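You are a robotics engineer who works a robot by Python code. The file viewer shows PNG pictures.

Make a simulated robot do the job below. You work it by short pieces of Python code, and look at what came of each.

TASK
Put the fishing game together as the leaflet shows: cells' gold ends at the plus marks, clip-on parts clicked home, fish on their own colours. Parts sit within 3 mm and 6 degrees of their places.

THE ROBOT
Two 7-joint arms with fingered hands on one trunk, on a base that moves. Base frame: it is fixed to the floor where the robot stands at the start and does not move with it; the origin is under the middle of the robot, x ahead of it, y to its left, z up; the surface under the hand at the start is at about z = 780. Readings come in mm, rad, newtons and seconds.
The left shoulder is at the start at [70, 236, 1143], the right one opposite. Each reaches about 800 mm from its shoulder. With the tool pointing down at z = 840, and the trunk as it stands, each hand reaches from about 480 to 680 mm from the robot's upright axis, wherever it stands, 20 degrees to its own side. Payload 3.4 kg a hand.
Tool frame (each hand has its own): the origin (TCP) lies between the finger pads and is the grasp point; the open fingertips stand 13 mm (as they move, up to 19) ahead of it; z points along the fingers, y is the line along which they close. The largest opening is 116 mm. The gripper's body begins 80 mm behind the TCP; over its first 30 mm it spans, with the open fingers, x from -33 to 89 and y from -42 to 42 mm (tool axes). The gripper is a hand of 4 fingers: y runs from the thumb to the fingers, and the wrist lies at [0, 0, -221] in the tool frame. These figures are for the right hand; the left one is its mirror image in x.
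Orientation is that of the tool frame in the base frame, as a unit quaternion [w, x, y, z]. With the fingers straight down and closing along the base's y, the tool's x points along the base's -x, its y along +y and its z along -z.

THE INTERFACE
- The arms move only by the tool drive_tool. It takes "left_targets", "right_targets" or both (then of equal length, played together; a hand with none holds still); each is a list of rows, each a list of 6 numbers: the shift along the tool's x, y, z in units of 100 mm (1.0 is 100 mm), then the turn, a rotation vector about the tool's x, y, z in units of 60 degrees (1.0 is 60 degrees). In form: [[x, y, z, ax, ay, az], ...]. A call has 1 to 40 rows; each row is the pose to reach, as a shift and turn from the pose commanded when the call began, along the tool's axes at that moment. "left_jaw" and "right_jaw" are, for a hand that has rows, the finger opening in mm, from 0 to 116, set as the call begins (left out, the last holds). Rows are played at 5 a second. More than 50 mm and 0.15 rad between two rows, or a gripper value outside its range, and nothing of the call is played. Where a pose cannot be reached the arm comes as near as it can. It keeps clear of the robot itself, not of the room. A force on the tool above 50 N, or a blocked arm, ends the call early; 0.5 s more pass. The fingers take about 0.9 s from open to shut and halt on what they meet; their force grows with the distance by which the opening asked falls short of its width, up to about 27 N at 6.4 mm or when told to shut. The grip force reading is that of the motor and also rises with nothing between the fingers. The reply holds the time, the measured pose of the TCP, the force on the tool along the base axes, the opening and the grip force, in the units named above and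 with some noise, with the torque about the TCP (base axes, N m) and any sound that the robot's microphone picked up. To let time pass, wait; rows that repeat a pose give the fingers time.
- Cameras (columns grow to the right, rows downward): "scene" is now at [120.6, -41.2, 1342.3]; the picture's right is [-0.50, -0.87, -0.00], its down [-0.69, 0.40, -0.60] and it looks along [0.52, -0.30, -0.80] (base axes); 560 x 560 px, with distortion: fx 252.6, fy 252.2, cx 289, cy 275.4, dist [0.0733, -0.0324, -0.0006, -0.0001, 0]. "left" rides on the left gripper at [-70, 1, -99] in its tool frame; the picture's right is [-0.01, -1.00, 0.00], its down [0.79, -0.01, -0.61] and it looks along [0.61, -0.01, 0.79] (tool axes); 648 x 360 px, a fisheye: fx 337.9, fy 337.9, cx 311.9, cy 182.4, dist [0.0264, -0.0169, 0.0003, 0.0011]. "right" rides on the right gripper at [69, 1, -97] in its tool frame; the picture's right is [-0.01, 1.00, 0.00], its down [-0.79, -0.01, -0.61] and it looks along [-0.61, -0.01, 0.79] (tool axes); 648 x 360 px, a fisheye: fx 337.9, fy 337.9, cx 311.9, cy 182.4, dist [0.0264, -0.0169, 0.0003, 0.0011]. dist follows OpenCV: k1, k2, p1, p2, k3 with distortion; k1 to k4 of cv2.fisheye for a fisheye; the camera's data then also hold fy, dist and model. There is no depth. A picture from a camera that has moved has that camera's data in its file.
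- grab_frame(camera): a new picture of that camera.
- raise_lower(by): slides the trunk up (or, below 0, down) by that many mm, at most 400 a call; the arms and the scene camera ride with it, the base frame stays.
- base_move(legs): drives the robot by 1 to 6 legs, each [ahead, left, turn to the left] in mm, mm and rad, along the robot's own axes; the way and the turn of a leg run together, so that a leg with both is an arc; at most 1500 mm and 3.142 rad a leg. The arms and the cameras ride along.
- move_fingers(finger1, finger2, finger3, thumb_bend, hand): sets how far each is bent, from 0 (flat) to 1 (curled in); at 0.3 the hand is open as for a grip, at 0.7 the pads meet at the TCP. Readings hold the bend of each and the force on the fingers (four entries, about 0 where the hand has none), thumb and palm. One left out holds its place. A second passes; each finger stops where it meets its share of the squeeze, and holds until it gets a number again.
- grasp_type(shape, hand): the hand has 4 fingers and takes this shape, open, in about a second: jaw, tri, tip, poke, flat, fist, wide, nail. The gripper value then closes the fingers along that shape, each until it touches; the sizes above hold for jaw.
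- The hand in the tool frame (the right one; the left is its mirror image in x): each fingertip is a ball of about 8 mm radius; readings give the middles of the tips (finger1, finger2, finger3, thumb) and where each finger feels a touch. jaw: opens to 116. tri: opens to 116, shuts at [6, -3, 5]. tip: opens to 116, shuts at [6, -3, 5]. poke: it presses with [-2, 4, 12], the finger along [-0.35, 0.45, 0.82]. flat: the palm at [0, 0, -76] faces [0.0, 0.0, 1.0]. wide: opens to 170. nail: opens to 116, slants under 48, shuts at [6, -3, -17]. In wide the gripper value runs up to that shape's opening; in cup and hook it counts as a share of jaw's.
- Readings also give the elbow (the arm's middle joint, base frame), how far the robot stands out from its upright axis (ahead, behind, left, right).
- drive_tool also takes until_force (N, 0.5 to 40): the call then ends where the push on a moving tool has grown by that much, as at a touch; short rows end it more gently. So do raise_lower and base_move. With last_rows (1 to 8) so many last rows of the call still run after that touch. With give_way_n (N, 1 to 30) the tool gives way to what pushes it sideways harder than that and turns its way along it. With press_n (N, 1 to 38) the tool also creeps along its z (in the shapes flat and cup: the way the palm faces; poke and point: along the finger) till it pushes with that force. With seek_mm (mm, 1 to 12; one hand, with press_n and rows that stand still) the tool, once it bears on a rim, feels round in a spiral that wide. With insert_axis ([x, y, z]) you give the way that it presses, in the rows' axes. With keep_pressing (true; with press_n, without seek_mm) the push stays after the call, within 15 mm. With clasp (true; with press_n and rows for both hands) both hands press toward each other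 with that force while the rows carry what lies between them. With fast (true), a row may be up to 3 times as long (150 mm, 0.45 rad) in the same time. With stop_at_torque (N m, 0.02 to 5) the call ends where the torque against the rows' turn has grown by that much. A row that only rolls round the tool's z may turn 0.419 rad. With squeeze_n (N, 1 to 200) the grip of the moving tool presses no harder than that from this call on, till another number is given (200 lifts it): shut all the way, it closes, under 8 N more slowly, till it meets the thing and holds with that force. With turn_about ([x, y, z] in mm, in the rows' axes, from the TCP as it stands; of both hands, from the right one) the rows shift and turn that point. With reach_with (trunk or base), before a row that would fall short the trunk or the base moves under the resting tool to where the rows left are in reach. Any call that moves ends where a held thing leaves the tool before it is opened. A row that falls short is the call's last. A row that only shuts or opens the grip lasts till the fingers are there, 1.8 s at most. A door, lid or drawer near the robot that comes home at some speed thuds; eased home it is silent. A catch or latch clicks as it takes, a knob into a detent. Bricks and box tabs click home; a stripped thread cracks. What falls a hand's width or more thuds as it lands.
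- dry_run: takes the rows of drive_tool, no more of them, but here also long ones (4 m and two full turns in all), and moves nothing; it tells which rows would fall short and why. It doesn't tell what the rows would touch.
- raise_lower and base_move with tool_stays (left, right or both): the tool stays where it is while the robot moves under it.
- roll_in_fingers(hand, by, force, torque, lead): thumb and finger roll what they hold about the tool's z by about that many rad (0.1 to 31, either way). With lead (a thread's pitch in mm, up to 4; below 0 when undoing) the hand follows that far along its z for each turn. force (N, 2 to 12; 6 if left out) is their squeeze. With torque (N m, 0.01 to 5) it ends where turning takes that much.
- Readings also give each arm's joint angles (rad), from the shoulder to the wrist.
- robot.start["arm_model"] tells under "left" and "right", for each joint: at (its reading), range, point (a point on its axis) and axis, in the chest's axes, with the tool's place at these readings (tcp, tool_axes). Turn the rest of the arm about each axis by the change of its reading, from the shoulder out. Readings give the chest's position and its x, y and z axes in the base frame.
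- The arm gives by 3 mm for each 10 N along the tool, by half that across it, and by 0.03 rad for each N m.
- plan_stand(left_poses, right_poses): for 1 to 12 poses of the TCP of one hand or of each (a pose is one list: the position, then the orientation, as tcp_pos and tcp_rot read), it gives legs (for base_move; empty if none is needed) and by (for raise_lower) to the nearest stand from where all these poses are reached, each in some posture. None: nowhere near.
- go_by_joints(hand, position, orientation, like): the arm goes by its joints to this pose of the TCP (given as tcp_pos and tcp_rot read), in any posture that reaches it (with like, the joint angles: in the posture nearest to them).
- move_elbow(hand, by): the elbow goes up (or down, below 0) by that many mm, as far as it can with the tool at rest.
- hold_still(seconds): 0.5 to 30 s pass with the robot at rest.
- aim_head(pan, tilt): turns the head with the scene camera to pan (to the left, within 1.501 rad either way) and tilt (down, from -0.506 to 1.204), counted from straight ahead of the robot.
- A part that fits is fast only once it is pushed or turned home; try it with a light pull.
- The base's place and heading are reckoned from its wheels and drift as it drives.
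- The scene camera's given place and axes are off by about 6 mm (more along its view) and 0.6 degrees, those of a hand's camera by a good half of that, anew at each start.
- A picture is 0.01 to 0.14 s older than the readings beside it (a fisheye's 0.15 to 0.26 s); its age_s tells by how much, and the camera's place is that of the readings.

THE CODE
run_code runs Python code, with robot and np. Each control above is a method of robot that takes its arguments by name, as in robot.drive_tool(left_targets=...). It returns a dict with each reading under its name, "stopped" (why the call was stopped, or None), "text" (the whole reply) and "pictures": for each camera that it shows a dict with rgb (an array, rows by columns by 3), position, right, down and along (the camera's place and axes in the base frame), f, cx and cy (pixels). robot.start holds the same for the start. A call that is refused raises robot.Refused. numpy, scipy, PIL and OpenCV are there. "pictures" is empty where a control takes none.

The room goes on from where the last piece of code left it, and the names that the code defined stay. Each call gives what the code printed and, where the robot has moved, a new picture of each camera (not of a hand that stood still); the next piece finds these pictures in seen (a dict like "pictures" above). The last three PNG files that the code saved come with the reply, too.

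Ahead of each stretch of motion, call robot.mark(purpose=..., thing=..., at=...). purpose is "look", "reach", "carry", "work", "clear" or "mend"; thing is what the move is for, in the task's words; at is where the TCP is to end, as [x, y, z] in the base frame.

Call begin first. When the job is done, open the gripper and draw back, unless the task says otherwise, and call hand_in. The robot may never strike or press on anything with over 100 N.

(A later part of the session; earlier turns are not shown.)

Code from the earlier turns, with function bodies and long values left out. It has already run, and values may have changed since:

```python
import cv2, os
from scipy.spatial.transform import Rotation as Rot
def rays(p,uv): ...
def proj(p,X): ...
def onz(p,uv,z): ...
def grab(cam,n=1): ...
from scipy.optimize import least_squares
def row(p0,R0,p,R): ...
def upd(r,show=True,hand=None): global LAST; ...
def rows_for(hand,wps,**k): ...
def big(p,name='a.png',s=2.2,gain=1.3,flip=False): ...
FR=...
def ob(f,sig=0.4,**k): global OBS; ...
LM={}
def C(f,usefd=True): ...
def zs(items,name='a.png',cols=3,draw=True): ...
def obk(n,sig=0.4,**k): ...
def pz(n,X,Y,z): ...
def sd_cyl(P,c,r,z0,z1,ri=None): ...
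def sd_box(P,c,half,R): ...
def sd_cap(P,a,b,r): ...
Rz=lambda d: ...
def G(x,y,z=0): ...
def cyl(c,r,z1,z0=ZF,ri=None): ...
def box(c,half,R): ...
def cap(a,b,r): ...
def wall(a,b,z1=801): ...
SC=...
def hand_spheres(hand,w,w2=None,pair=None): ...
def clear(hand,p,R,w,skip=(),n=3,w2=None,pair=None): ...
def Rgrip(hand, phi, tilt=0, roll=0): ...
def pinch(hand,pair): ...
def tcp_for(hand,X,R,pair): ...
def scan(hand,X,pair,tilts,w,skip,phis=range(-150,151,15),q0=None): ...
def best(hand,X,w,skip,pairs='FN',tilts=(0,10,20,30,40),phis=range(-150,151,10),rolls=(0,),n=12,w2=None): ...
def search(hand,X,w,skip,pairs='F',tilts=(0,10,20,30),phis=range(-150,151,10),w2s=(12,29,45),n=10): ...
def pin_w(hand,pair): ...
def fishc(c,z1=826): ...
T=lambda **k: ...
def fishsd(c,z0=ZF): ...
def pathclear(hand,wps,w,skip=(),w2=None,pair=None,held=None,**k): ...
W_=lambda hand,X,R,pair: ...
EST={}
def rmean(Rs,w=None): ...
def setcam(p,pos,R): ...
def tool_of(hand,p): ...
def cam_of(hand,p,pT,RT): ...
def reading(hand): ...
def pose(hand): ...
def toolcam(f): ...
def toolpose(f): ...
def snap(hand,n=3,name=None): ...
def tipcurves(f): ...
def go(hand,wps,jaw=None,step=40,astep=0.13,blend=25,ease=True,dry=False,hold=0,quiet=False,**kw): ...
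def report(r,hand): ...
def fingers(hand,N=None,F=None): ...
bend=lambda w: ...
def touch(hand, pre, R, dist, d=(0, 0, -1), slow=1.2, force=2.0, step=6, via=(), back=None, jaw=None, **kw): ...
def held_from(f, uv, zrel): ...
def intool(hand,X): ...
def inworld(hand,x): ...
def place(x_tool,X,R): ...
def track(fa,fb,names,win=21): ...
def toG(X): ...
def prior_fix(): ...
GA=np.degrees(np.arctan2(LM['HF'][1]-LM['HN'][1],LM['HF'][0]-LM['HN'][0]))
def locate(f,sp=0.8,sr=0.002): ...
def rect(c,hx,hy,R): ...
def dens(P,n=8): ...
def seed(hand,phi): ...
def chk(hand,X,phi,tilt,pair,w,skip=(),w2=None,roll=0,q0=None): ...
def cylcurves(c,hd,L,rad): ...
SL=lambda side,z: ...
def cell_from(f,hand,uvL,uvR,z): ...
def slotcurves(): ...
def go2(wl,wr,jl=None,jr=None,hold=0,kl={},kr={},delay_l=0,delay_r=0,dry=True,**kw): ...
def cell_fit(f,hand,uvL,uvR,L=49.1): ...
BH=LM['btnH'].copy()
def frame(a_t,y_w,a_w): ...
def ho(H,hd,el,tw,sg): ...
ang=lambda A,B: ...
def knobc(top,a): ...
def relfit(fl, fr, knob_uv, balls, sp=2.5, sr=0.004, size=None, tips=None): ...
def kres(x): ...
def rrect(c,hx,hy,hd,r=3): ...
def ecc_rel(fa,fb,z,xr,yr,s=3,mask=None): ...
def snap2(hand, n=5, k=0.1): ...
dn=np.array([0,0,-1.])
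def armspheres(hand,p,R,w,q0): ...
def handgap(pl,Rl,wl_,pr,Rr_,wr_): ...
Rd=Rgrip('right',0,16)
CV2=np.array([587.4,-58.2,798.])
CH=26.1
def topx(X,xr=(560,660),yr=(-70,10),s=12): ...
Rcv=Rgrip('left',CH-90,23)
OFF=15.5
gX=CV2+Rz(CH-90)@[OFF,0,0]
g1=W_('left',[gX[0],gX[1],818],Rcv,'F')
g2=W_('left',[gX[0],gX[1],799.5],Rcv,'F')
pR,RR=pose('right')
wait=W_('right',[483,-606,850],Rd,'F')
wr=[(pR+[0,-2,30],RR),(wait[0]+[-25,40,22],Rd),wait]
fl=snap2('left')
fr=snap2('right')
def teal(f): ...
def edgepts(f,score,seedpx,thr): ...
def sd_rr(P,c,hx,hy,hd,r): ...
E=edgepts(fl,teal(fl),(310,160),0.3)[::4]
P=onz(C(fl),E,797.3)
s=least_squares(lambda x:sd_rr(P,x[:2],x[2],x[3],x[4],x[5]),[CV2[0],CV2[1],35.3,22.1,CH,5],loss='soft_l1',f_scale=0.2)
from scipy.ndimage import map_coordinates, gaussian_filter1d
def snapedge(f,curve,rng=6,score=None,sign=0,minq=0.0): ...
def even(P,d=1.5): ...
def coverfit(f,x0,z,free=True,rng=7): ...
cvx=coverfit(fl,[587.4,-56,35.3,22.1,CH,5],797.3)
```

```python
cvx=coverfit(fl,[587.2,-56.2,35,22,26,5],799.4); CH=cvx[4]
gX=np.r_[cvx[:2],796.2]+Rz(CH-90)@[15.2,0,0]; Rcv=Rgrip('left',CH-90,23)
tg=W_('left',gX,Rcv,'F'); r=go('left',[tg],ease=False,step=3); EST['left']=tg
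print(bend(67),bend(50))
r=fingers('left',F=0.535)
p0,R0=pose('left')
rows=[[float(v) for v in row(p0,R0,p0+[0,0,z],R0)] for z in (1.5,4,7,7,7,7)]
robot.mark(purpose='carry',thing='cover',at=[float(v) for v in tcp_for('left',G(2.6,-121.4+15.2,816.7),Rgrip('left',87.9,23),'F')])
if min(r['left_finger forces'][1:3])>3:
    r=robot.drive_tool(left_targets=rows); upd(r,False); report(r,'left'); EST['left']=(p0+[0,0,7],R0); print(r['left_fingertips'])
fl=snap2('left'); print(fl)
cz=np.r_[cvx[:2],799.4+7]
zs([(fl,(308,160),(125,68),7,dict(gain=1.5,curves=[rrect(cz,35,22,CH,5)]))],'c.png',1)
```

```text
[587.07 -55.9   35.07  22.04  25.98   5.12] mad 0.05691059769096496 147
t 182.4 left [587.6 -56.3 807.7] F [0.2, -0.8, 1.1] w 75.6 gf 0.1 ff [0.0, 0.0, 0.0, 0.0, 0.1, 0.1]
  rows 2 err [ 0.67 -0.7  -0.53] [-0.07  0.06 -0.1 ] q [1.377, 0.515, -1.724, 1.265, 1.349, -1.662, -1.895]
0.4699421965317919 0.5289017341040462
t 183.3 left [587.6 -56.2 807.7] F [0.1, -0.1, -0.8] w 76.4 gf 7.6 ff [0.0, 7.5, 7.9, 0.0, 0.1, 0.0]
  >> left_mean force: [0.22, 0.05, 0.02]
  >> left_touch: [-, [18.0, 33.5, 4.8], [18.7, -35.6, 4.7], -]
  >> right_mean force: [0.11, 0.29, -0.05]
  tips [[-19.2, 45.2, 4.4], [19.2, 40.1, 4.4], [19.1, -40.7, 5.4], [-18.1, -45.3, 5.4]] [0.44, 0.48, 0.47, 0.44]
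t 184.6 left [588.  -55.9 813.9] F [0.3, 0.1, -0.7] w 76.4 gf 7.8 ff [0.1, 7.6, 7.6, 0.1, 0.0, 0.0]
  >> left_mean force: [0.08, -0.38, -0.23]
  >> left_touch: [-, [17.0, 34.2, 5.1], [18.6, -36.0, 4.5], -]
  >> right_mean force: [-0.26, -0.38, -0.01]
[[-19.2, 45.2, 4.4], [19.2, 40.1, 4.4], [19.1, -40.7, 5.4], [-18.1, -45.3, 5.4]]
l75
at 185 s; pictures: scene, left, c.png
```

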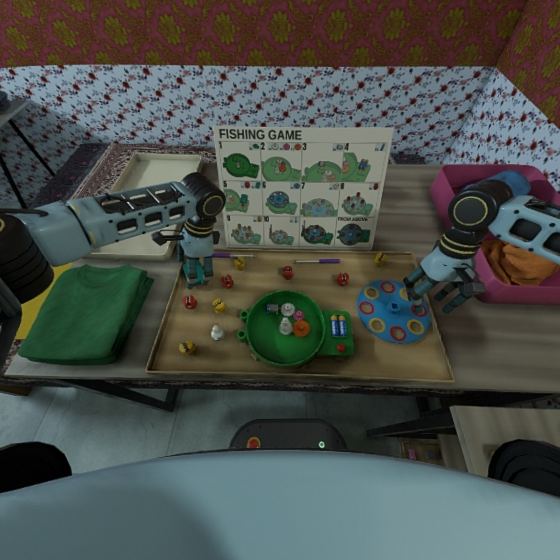

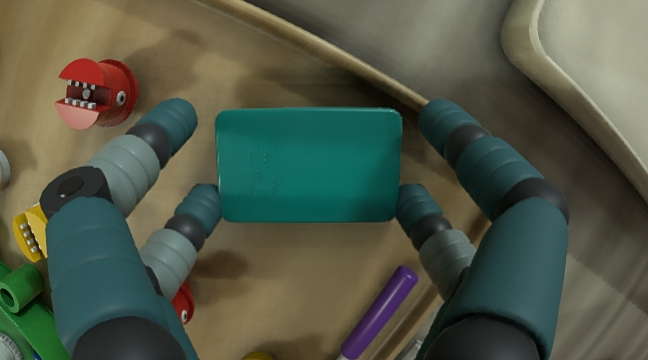

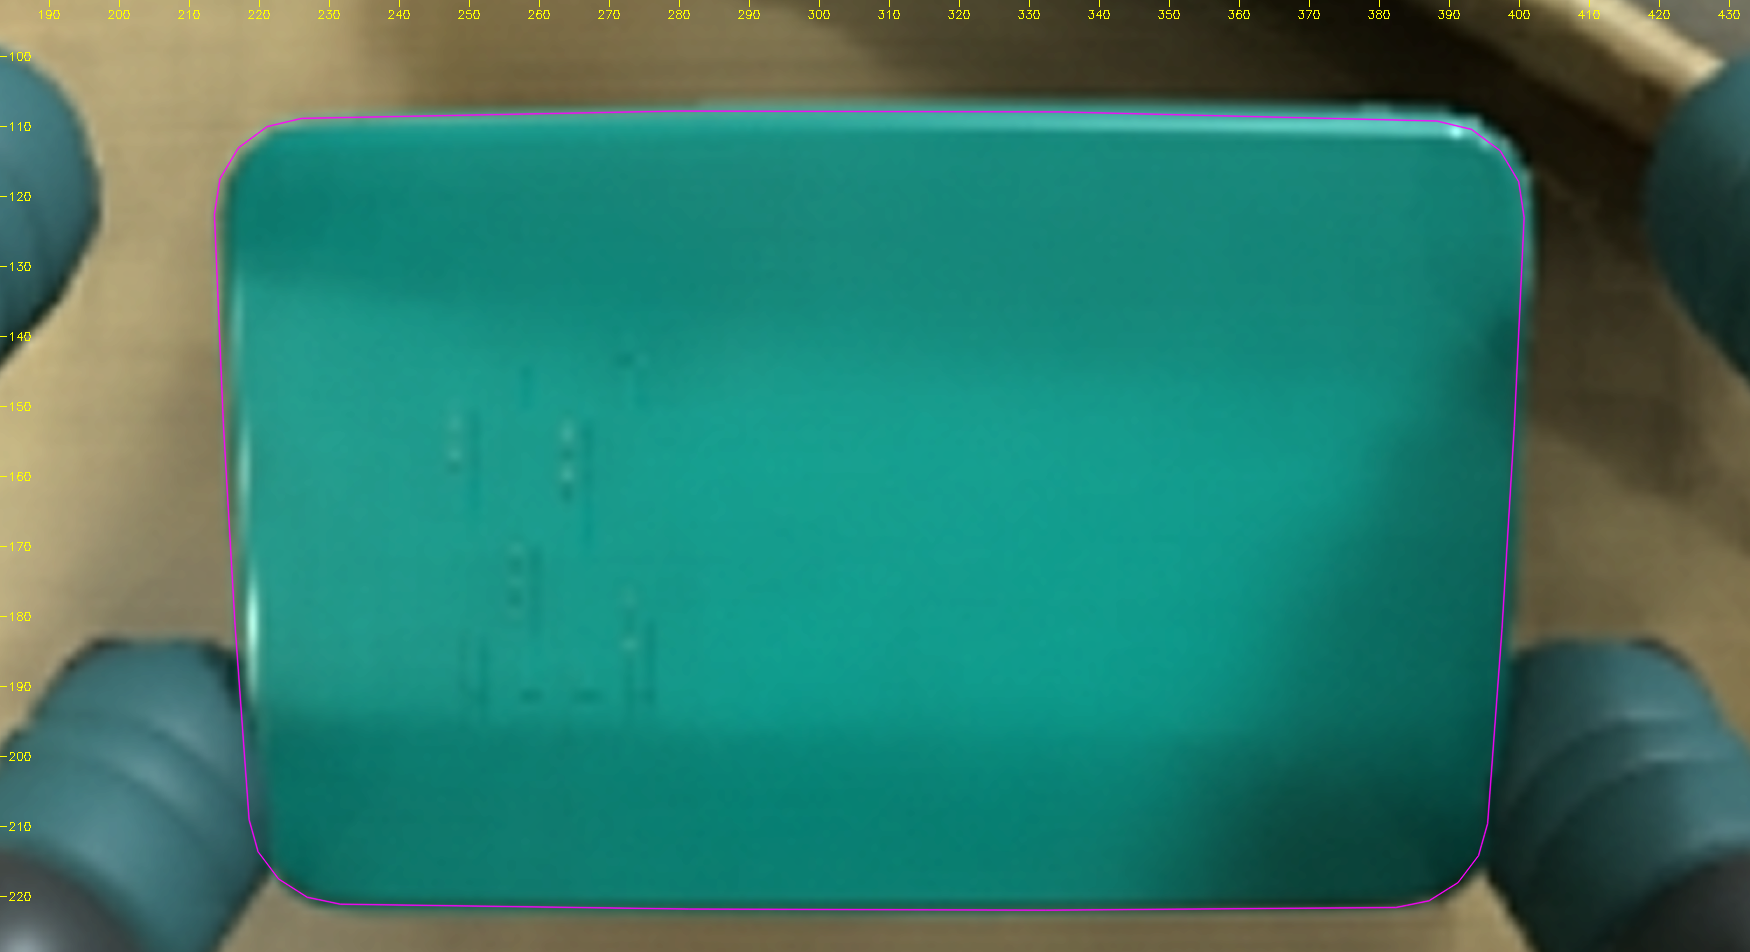

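```python
def coverfit6(f,c0,R0_,rng=5,prior=(3,3,1.0,0.03,0.03,0.1)):
    im=FR[f][1]['rgb'].astype(np.float32); sc=im[...,2]+0.3*im[...,1]-1.3*im[...,0]; x=np.zeros(6); cam=C(f); M=even(rrect([0,0,0],35.05,22.05,0,5.1))
    for it in range(3):
        Rr=Rot.from_rotvec(x[3:]).as_matrix()@R0_; E,q=snapedge(f,c0+x[:3]+M@Rr.T,rng if it==0 else 3,sc,-1,4); D=rays(cam,E)
        def res(y):
            Rr=Rot.from_rotvec(y[3:]).as_matrix()@R0_; o=Rr.T@(cam['position']-c0-y[:3]); d=D@Rr; P=o+d*(-o[2]/d[:,2])[:,None]
            return np.r_[sd_rr(P,np.zeros(2),35.05,22.05,0,5.1)/0.3,y/np.array(prior)]
        s=least_squares(res,x,loss='cauchy',f_scale=1,x_scale=[1,1,1,.02,.02,.02]); x=s.x
    print('d',x[:3],np.degrees(x[3:]),'mad',np.median(abs(s.fun))*0.3,len(E)); return c0+x[:3],Rot.from_rotvec(x[3:]).as_matrix()@R0_
cc,Rcc=coverfit6(fl,cz,Rz(CH)); p0,R0=pose('left'); cv_t=R0.T@(cc-p0); Rcv_t=R0.T@Rcc; print(cv_t)
GAd=np.degrees(GA) if abs(GA)<1 else GA; print(GA,GAd)
hdc=np.degrees(np.arctan2(Rcc[1,0],Rcc[0,0]))
Rcp=Rz(GAd+180-hdc)@R0
CB=G(2.6,-121.4,820)
hov=place(cv_t,CB+[0,0,26],Rcp)
wl=[(p0+[-3,-6,55],Rz(4)@R0),(np.array([520,-235,898.]),Rz(78)@R0),(hov[0]+[6,14,30],Rz(-6)@Rcp),hov]
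hp=np.array([cv_t+Rcv_t@[a_,b_,-7] for a_ in (-28,-14,0,14,28) for b_ in (-15,0,15)])
print(pathclear('left',wl,66,skip=('cover','floor'),w2=76,pair='F',held=(hp,np.full(len(hp),9.))))
print(handgap(*hov,76,*pose('right'),42),len(rows_for('left',wl,astep=0.14)))
print(robot.dry_run(left_targets=rows_for('left',wl,astep=0.14))['text'][:100])
```

```text
d [ 0.26  0.27 -0.15] [-0.47 -1.06  0.63] mad 0.040386459947137965 147
[ 3.5  -0.27  8.28]
-2.105816478677764 -2.105816478677764
[(8.3, 'wallL', 'held', [587.0, -57.0, 822.0]), (15.5, 'cellR', 'held', [433.0, -416.0, 855.0]), (16.0, 'cellL', 'held', [433.0, -416.0, 855.0]), (17.4, 'rA', 'tipN', [587.0, -57.0, 822.0])]
99.60545403460719 22
every row is in reach
left fingertips at the last pose, as now bent (base frame): [[477.0, -438.0, 8
at 185 s; pictures: scene
```

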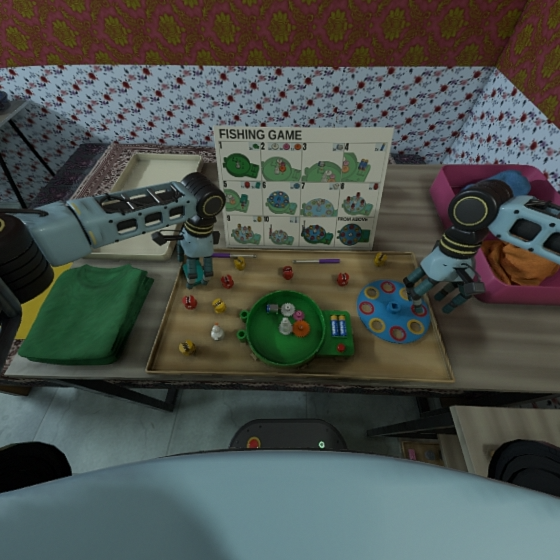

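```python
hov=place(cv_t,CB+[0,0,19],Rcp); wl[-1]=hov; wl[-2]=(hov[0]+[6,14,36],Rz(-6)@Rcp)
r=go('left',wl,astep=0.14,hold=2)
fl=snap2('left',6,k=0.4); print(fl); SC.pop('cover')
p0,R0=pose('left'); cc,Rcc=coverfit6(fl,p0+R0@cv_t,R0@Rcv_t)
big(FR[fl][1],'a.png',gain=1.5)
FR['S7']=('scene',grab('scene',6)); fr=snap2('right')
zs([(fl,BH+[0,0,12],30,10,dict(gain=1.6,curves=knobc(BH+[0,0,12],dn)[:2])),(fl,LM['pinO'],30,10,dict(gain=1.4,pts=[LM['pinO']])),(fl,LM['pinP'],30,10,dict(gain=1.4,pts=[LM['pinP']])),(fl,LM['pinW'],30,10,dict(gain=1.2,pts=[LM['pinW']])),(fr,CB,60,5,dict(gain=1.6,curves=[rrect(cc,35,22,GAd,5),rrect(cc-[0,0,14],35,22,GAd,5)],pts=[LM['k1'],LM['k2'],LM['k3']])),(fl,LM['dL'],30,10,dict(gain=1.2,pts=[LM['dL']]))],'b.png',3)
```

```text
t 190.0 left [ 432.5 -418.   846.5] F [0.3, -0.6, 0.3] w 76.5 gf 7.6 ff [0.0, 7.4, 7.5, 0.0, 0.1, 0.0]
  >> left_mean force: [-0.08, -0.44, -0.26]
  >> left_touch: [-, [18.4, 33.6, 4.4], [18.7, -35.8, 5.0], -]
  >> right_mean force: [0.23, 0.1, -0.24]
  rows 24 err [-0.09 -1.66 -1.49] [ 0.15 -0.11 -0.35] q [1.279, 0.222, -1.613, 1.791, 1.283, -1.133, 1.529]
l76
d [-0.09  0.33 -0.45] [ 1.45 -0.77  0.  ] mad 0.07507781039897843 147
at 190 s; pictures: scene, left, a.png, b.png
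```

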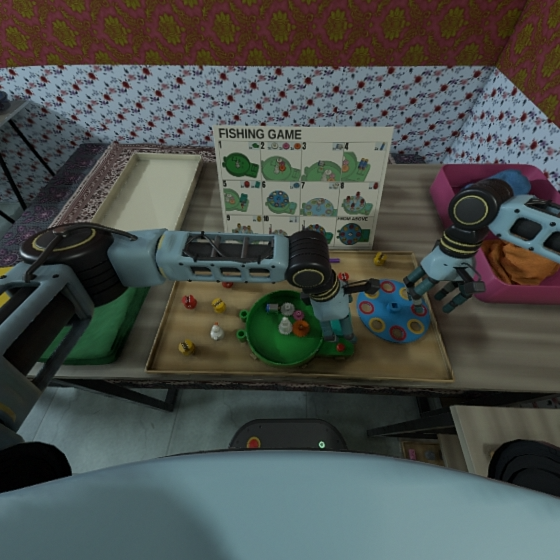

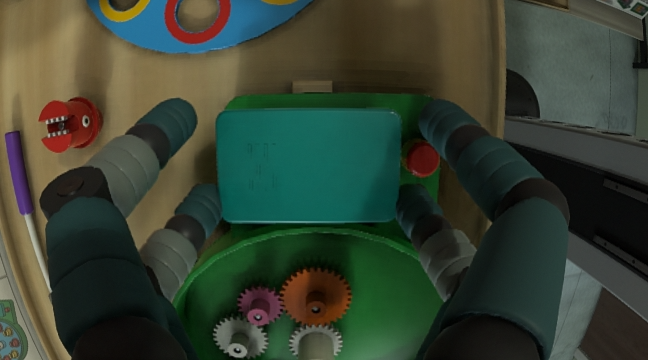

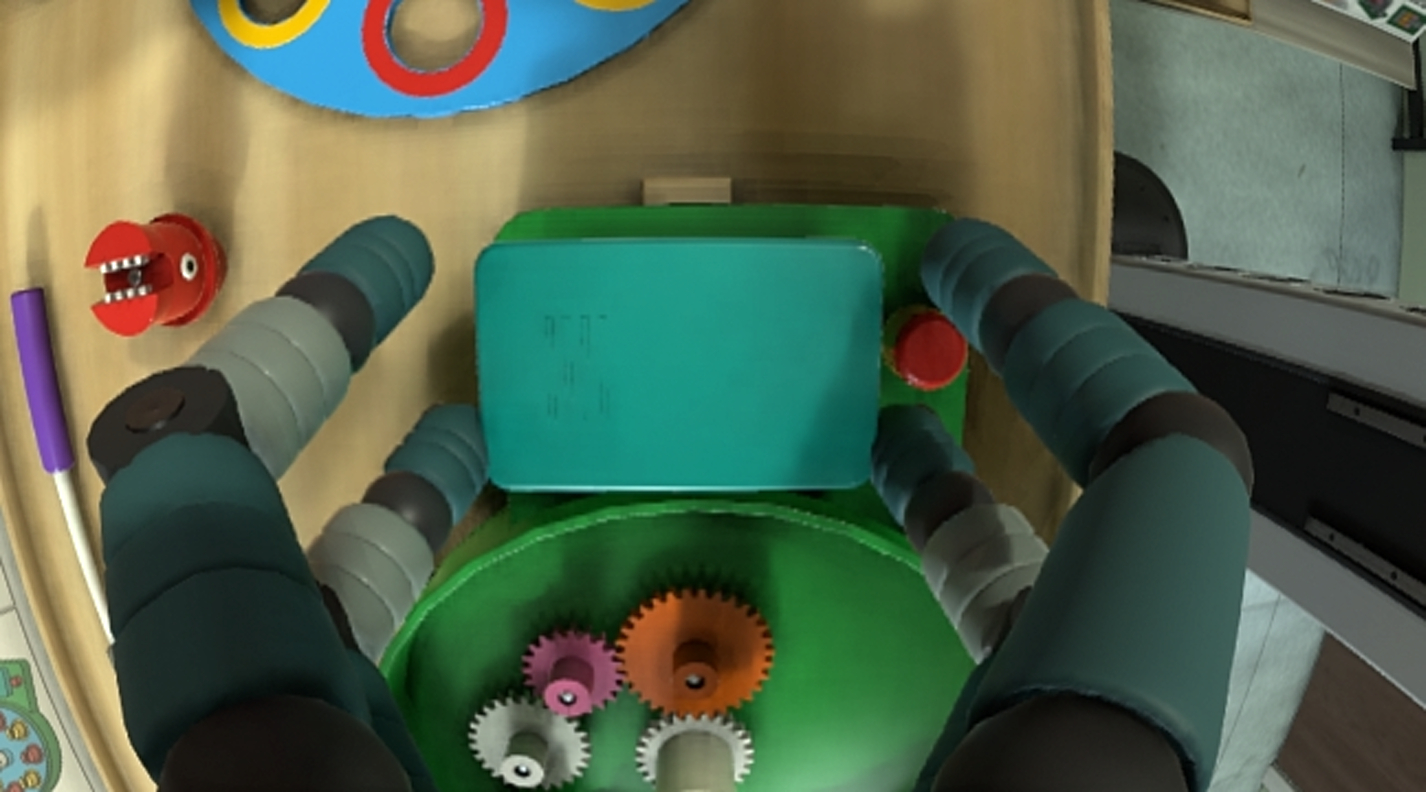

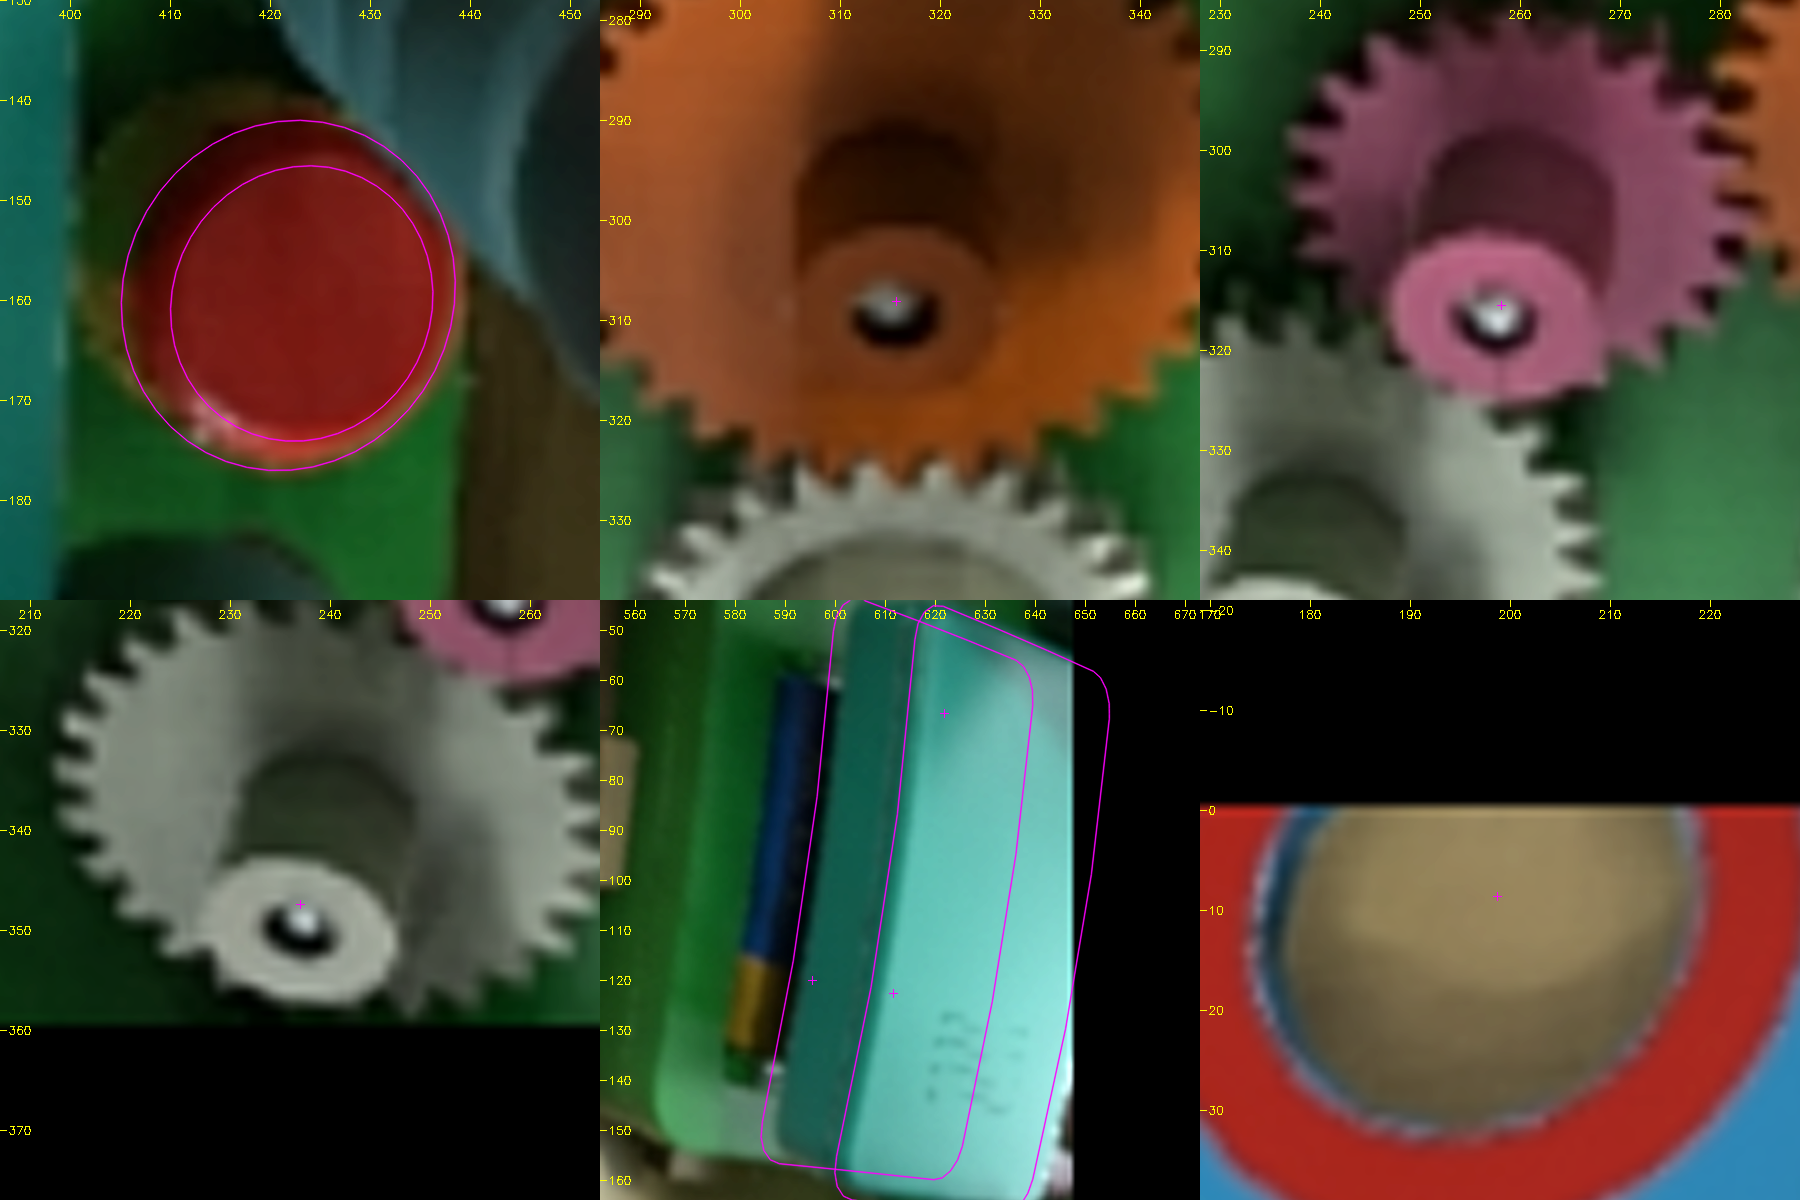

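```python
LM['knobT']=BH+[0,0,12]
ob(fl,0.5,knobT=(423.7,159.8)); ob(fl,0.9,pinO=(315.4,308.6),pinP=(257.6,316.3),pinW=(237.0,349.1)); locate(fl,sp=1.0,sr=0.003)
p0,R0=pose('left'); cc,Rcc=coverfit6(fl,p0+R0@cv_t,R0@Rcv_t); print(toG(cc),Rot.from_matrix(Rcc).as_euler('ZYX',degrees=True))
cv_t=R0.T@(cc-p0); Rcv_t=R0.T@Rcc
hdc=np.degrees(np.arctan2(Rcc[1,0],Rcc[0,0])); dy=(GAd+180-hdc+180)%360-180
Rcp=Rz(dy)@R0; print(dy)
pre=place(cv_t,CB+[0,0,8.5],Rcp)[0]
r=touch('left',pre,Rcp,11,slow=1.3,force=3,step=6)
print('cover top',inworld('left',cv_t))
fl=snap2('left'); fr=snap2('right'); p0,R0=pose('left'); cc,Rcc=coverfit6(fl,p0+R0@cv_t,R0@Rcv_t); print(toG(cc),Rot.from_matrix(Rcc).as_euler('ZYX',degrees=True))
big(FR[fl][1],'a.png',gain=1.5)
zs([(fr,CB,(40,65),8,dict(gain=1.6,curves=[rrect(CB,35,22,GAd,5),rrect(CB-[0,0,14],35,22,GAd,5)])),(fr,CB,(40,65),8,dict(gain=1.8))],'b.png',2)
```

```text
locate l76 [-0.04  0.41 -0.85] [-0.05  0.04 -0.08] res {'knobT': [-0.0, 0.2], 'pinO': [0.2, 0.1], 'pinP': [0.2, -0.1], 'pinW': [-0.3, -0.9]}
d [-0.09  0.33 -0.45] [ 1.45 -0.77  0.  ] mad 0.07508016988438548 147
[   2.18 -122.41  836.71] [177.59   0.01  -2.42]
0.3042668199801426
t 192.6 left [ 432.5 -415.7  828.2] F [-0.2, 0.0, 1.2] w 76.5 gf 7.6 ff [0.0, 7.5, 7.7, 0.0, 0.0, 0.1]
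  >> left_touch: [-, [19.4, 33.4, 5.2], [19.3, -36.4, 4.8], -]
  went 9.7 of 11.0 off line [-0.18  0.98  0.  ] stopped None
cover top [ 432.33 -416.35  817.5 ]
d [ 0.21 -0.04  1.31] [-4.56  1.38  0.01] mad 0.07276339049565728 147
[   2.77 -121.51  819.03] [177.94  -1.21   2.3 ]
at 193 s; pictures: scene, left, a.png, b.png
```

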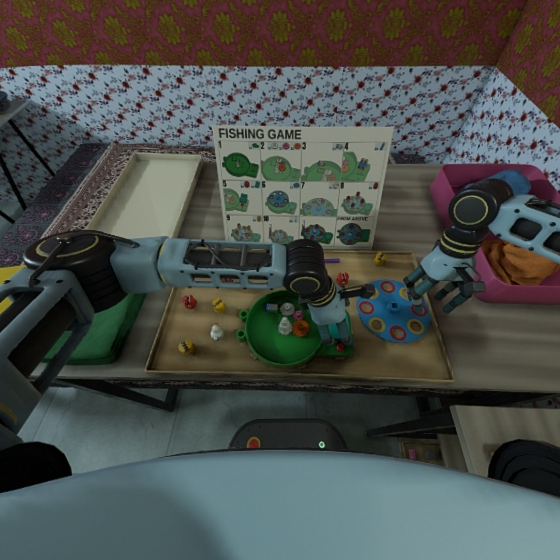

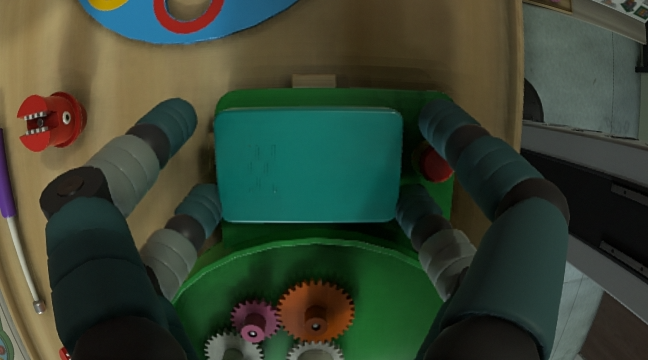

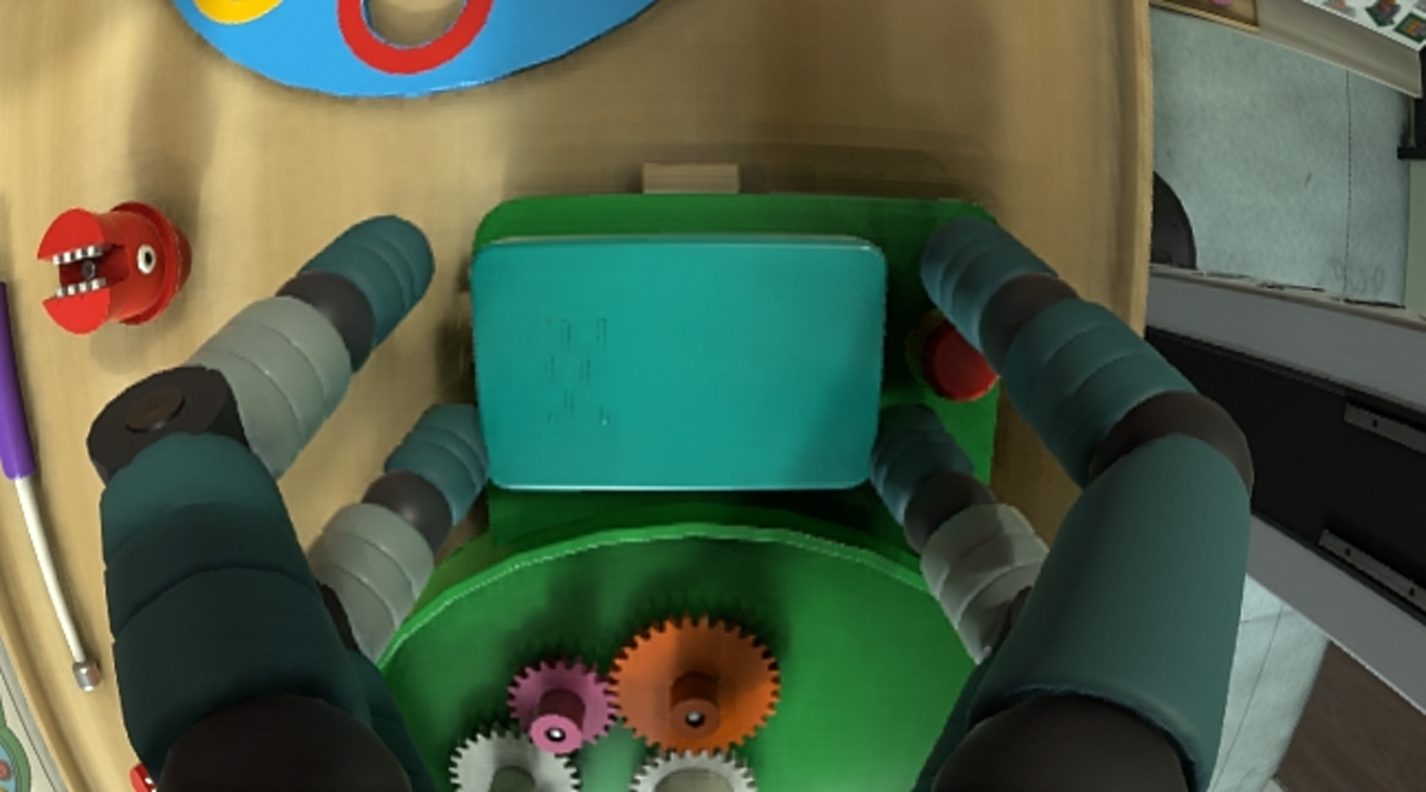

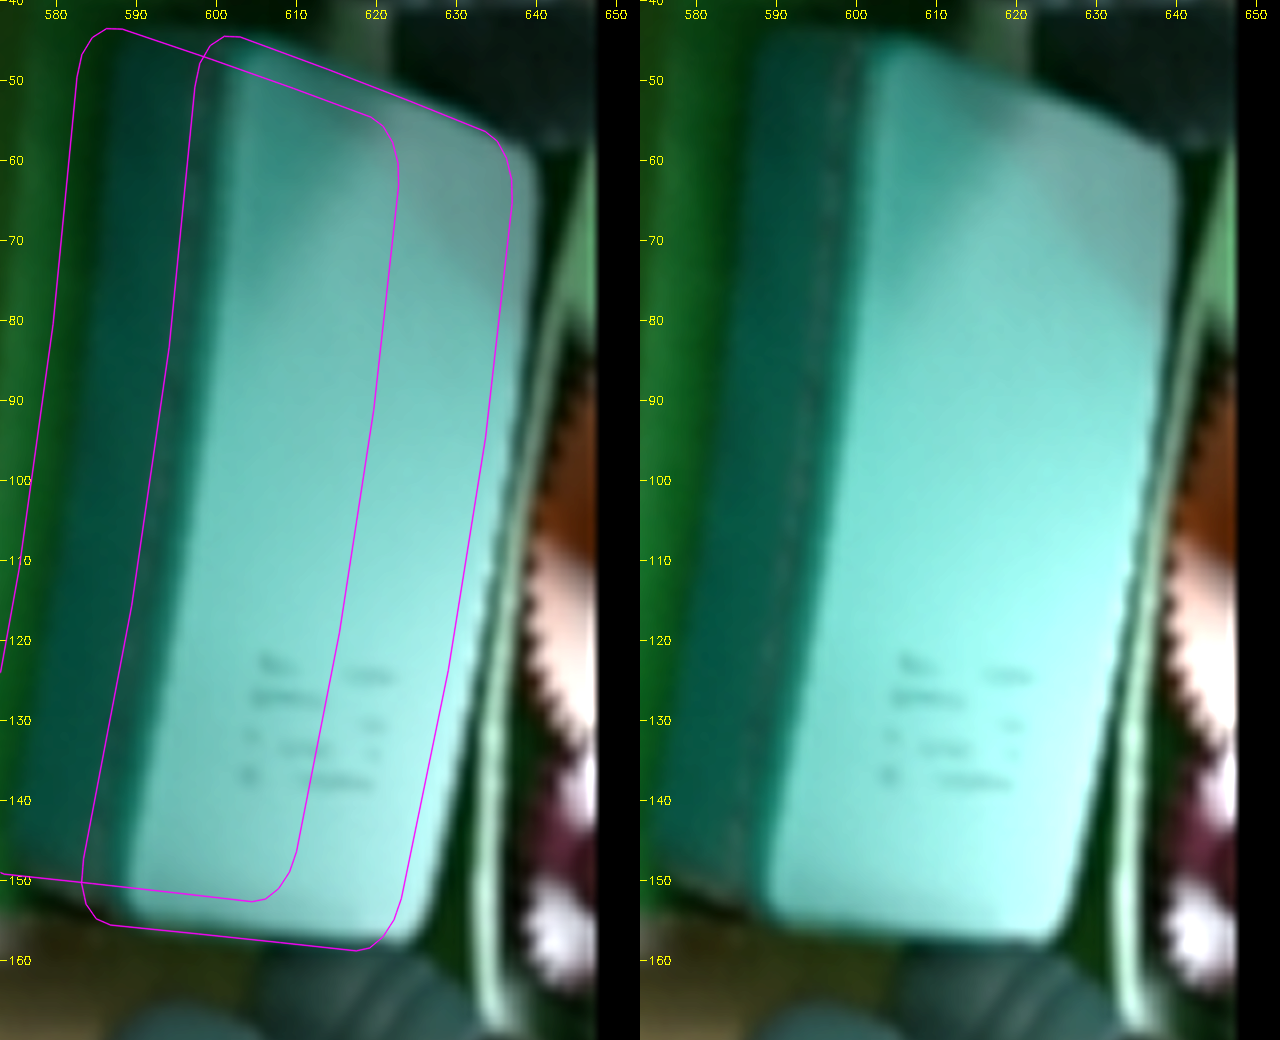

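```python
r=fingers('left',F=0.45)
fl=snap2('left'); p0,R0=pose('left'); cc,Rcc=coverfit6(fl,p0+R0@cv_t,Rz(GAd+180),prior=(3,3,2,0.05,0.05,0.1)); print(toG(cc),Rot.from_matrix(Rcc).as_euler('ZYX',degrees=True))
big(FR[fl][1],'a.png',gain=1.5); fr=snap2('right')
zs([(fr,CB,(40,65),8,dict(gain=1.6,curves=[rrect(CB,35,22,GAd,5),rrect(CB-[0,0,14],35,22,GAd,5)])),(fr,CB,(40,65),8,dict(gain=1.8))],'b.png',2)
```

```text
t 193.7 left [ 432.4 -415.4  827.7] F [-0.4, 0.0, -0.6] w 76.5 gf 0.0 ff [0.0, 0.0, 0.1, 0.1, 0.0, 0.1]
  >> left_mean force: [-0.14, -0.25, 0.45]
  >> right_mean force: [0.1, 0.14, -0.15]
  tips [[-19.2, 45.2, 4.4], [18.9, 44.8, 5.4], [18.9, -45.3, 5.4], [-18.1, -45.3, 5.4]] [0.44, 0.44, 0.45, 0.44]
d [ 0.52 -0.47  1.28] [ 0.39  0.74 -0.26] mad 0.07762059570884525 147
[   3.04 -121.97  819.16] [177.63  -0.76  -0.36]
at 194 s; pictures: scene, a.png, b.png
```

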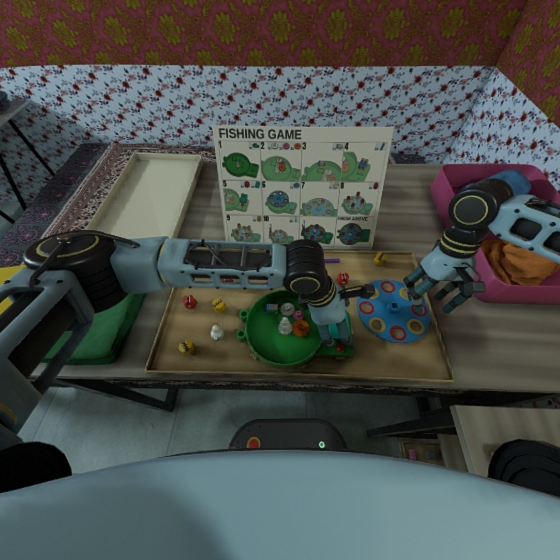

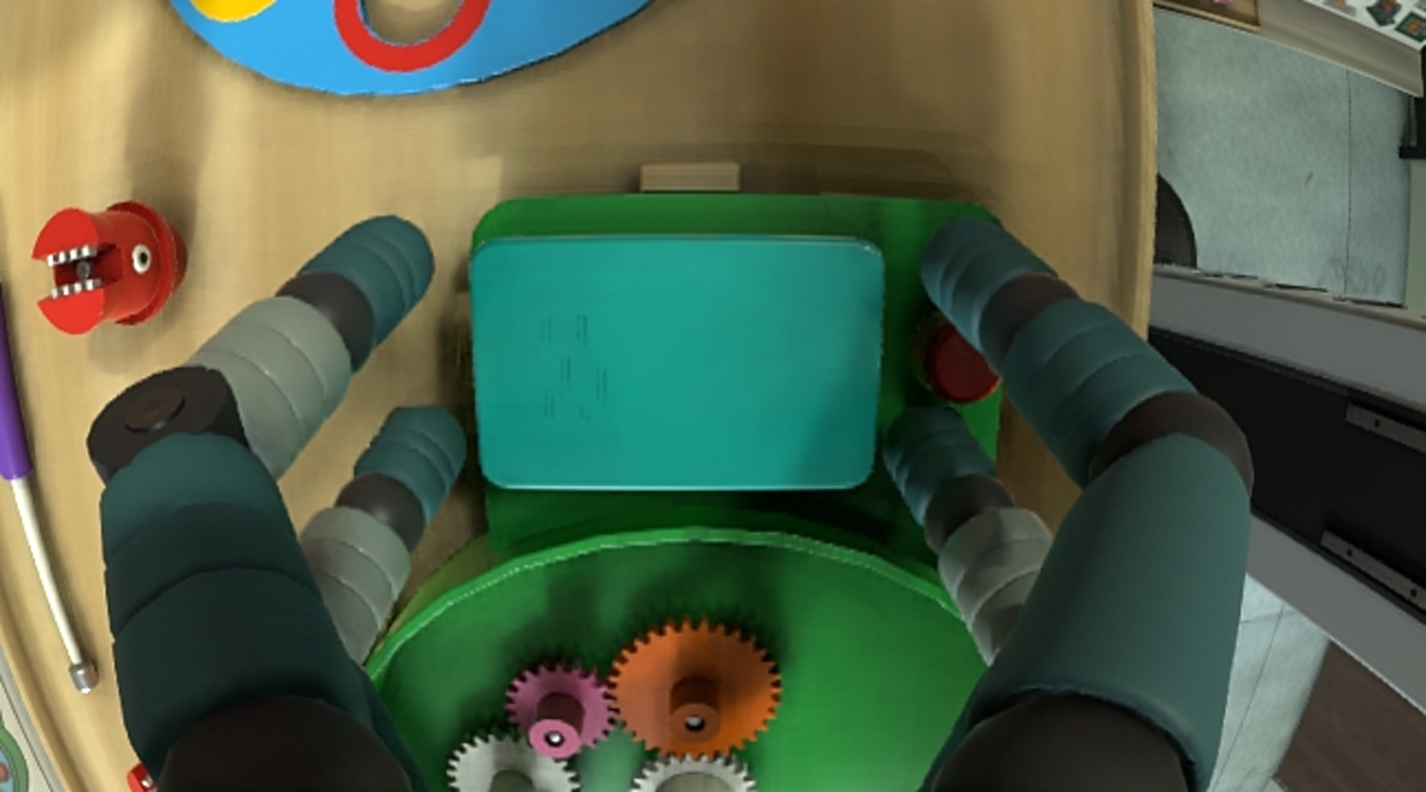

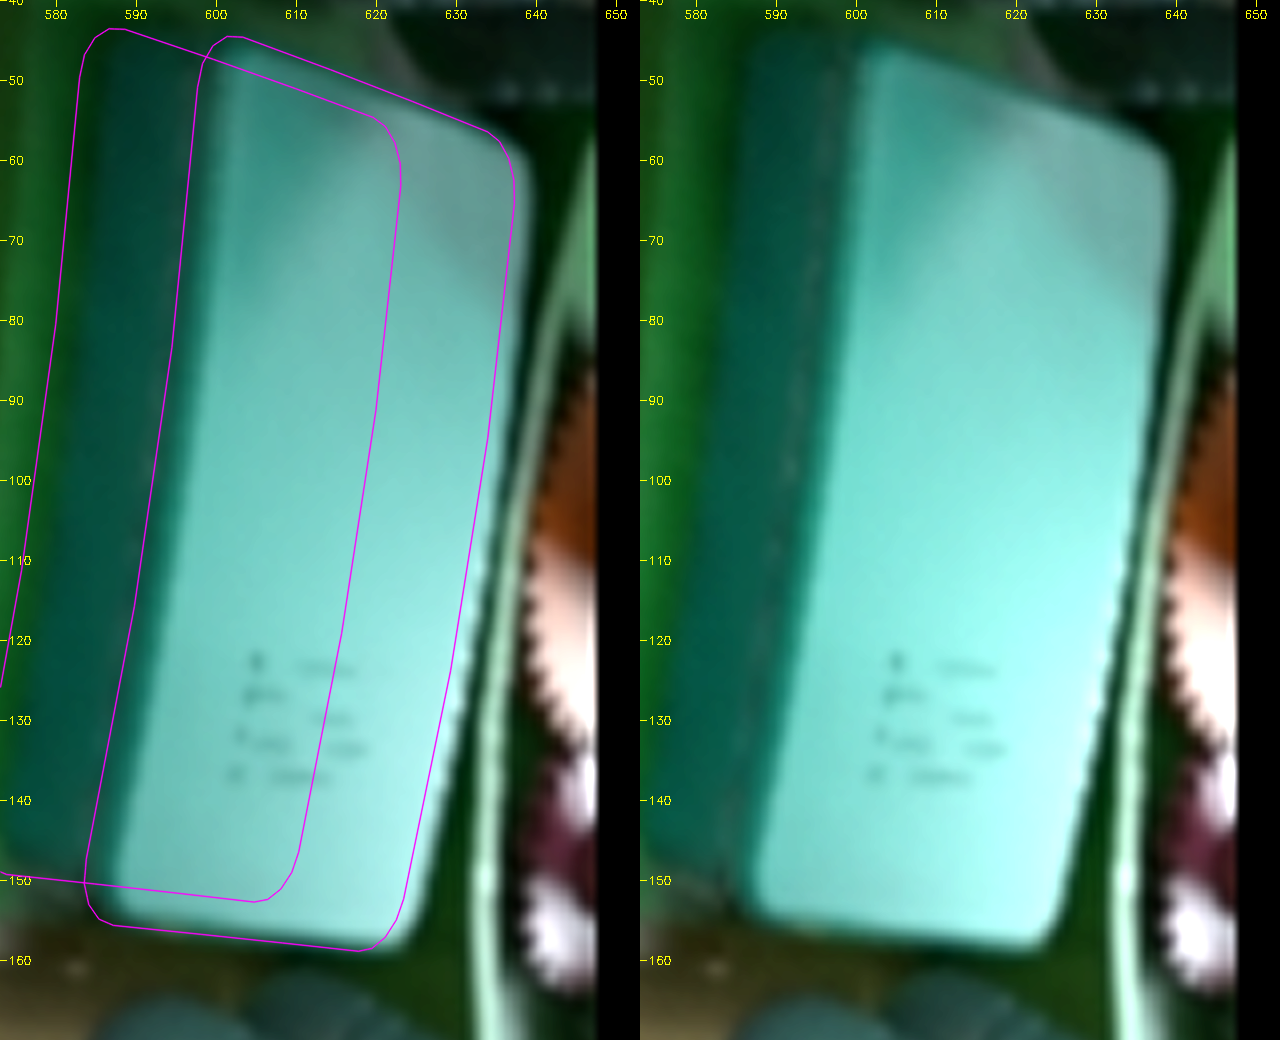

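```python
p0,R0=pose('left'); up=tcp_for('left',[cc[0],cc[1],834.0],R0,'F')
robot.mark(purpose='work',thing='cover (press home)',at=[float(v) for v in up-[0,0,5]])
r=go('left',[(p0+[0,0.5,14],R0),(up,R0)],step=12,blend=6); EST['left']=(up,R0)
r=touch('left',up,R0,11.0,slow=1.0,force=9,jaw=34.0)
print(pin_w('left','F'))
fl=snap2('left'); fr=snap2('right')
zs([(fr,CB,(40,65),8,dict(gain=1.6,curves=[rrect(CB,35,22,GAd,5),rrect(CB-[0,0,14],35,22,GAd,5)])),(fr,CB,(40,65),8,dict(gain=1.8))],'b.png',2)
```

```text
t 195.0 left [ 432.3 -431.9  845.4] F [-0.3, -0.3, 0.3] w 76.5 gf 0.0 ff [0.0, 0.0, 0.0, 0.0, 0.0, 0.0]
  rows 4 err [ 0.28  0.52 -0.66] [-0.04  0.08  0.22] q [1.267, 0.176, -1.604, 1.749, 1.271, -1.134, 1.539]
t 198.2 left [ 432.6 -431.5  842.4] F [0.5, 1.0, 0.7] w 33.2 gf 0.0 ff [0.0, 0.0, 0.2, 0.0, 0.1, 0.1]
  >> heard: snap
  >> stopped in row 10 (left hand): the force on the tool changed by as much as was asked; the commanded pose now lies on the row's line, as far along as the tool got
  went 3.7 of 11.0 off line [0.58 0.92 0.  ] stopped stopped in row 10 (left hand): the force on the tool changed by as much as was asked; the commanded pose now lies on the row's line, as far along as the tool got
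[ 432.87 -416.7   830.33]
at 198 s; pictures: scene, left, b.png
```

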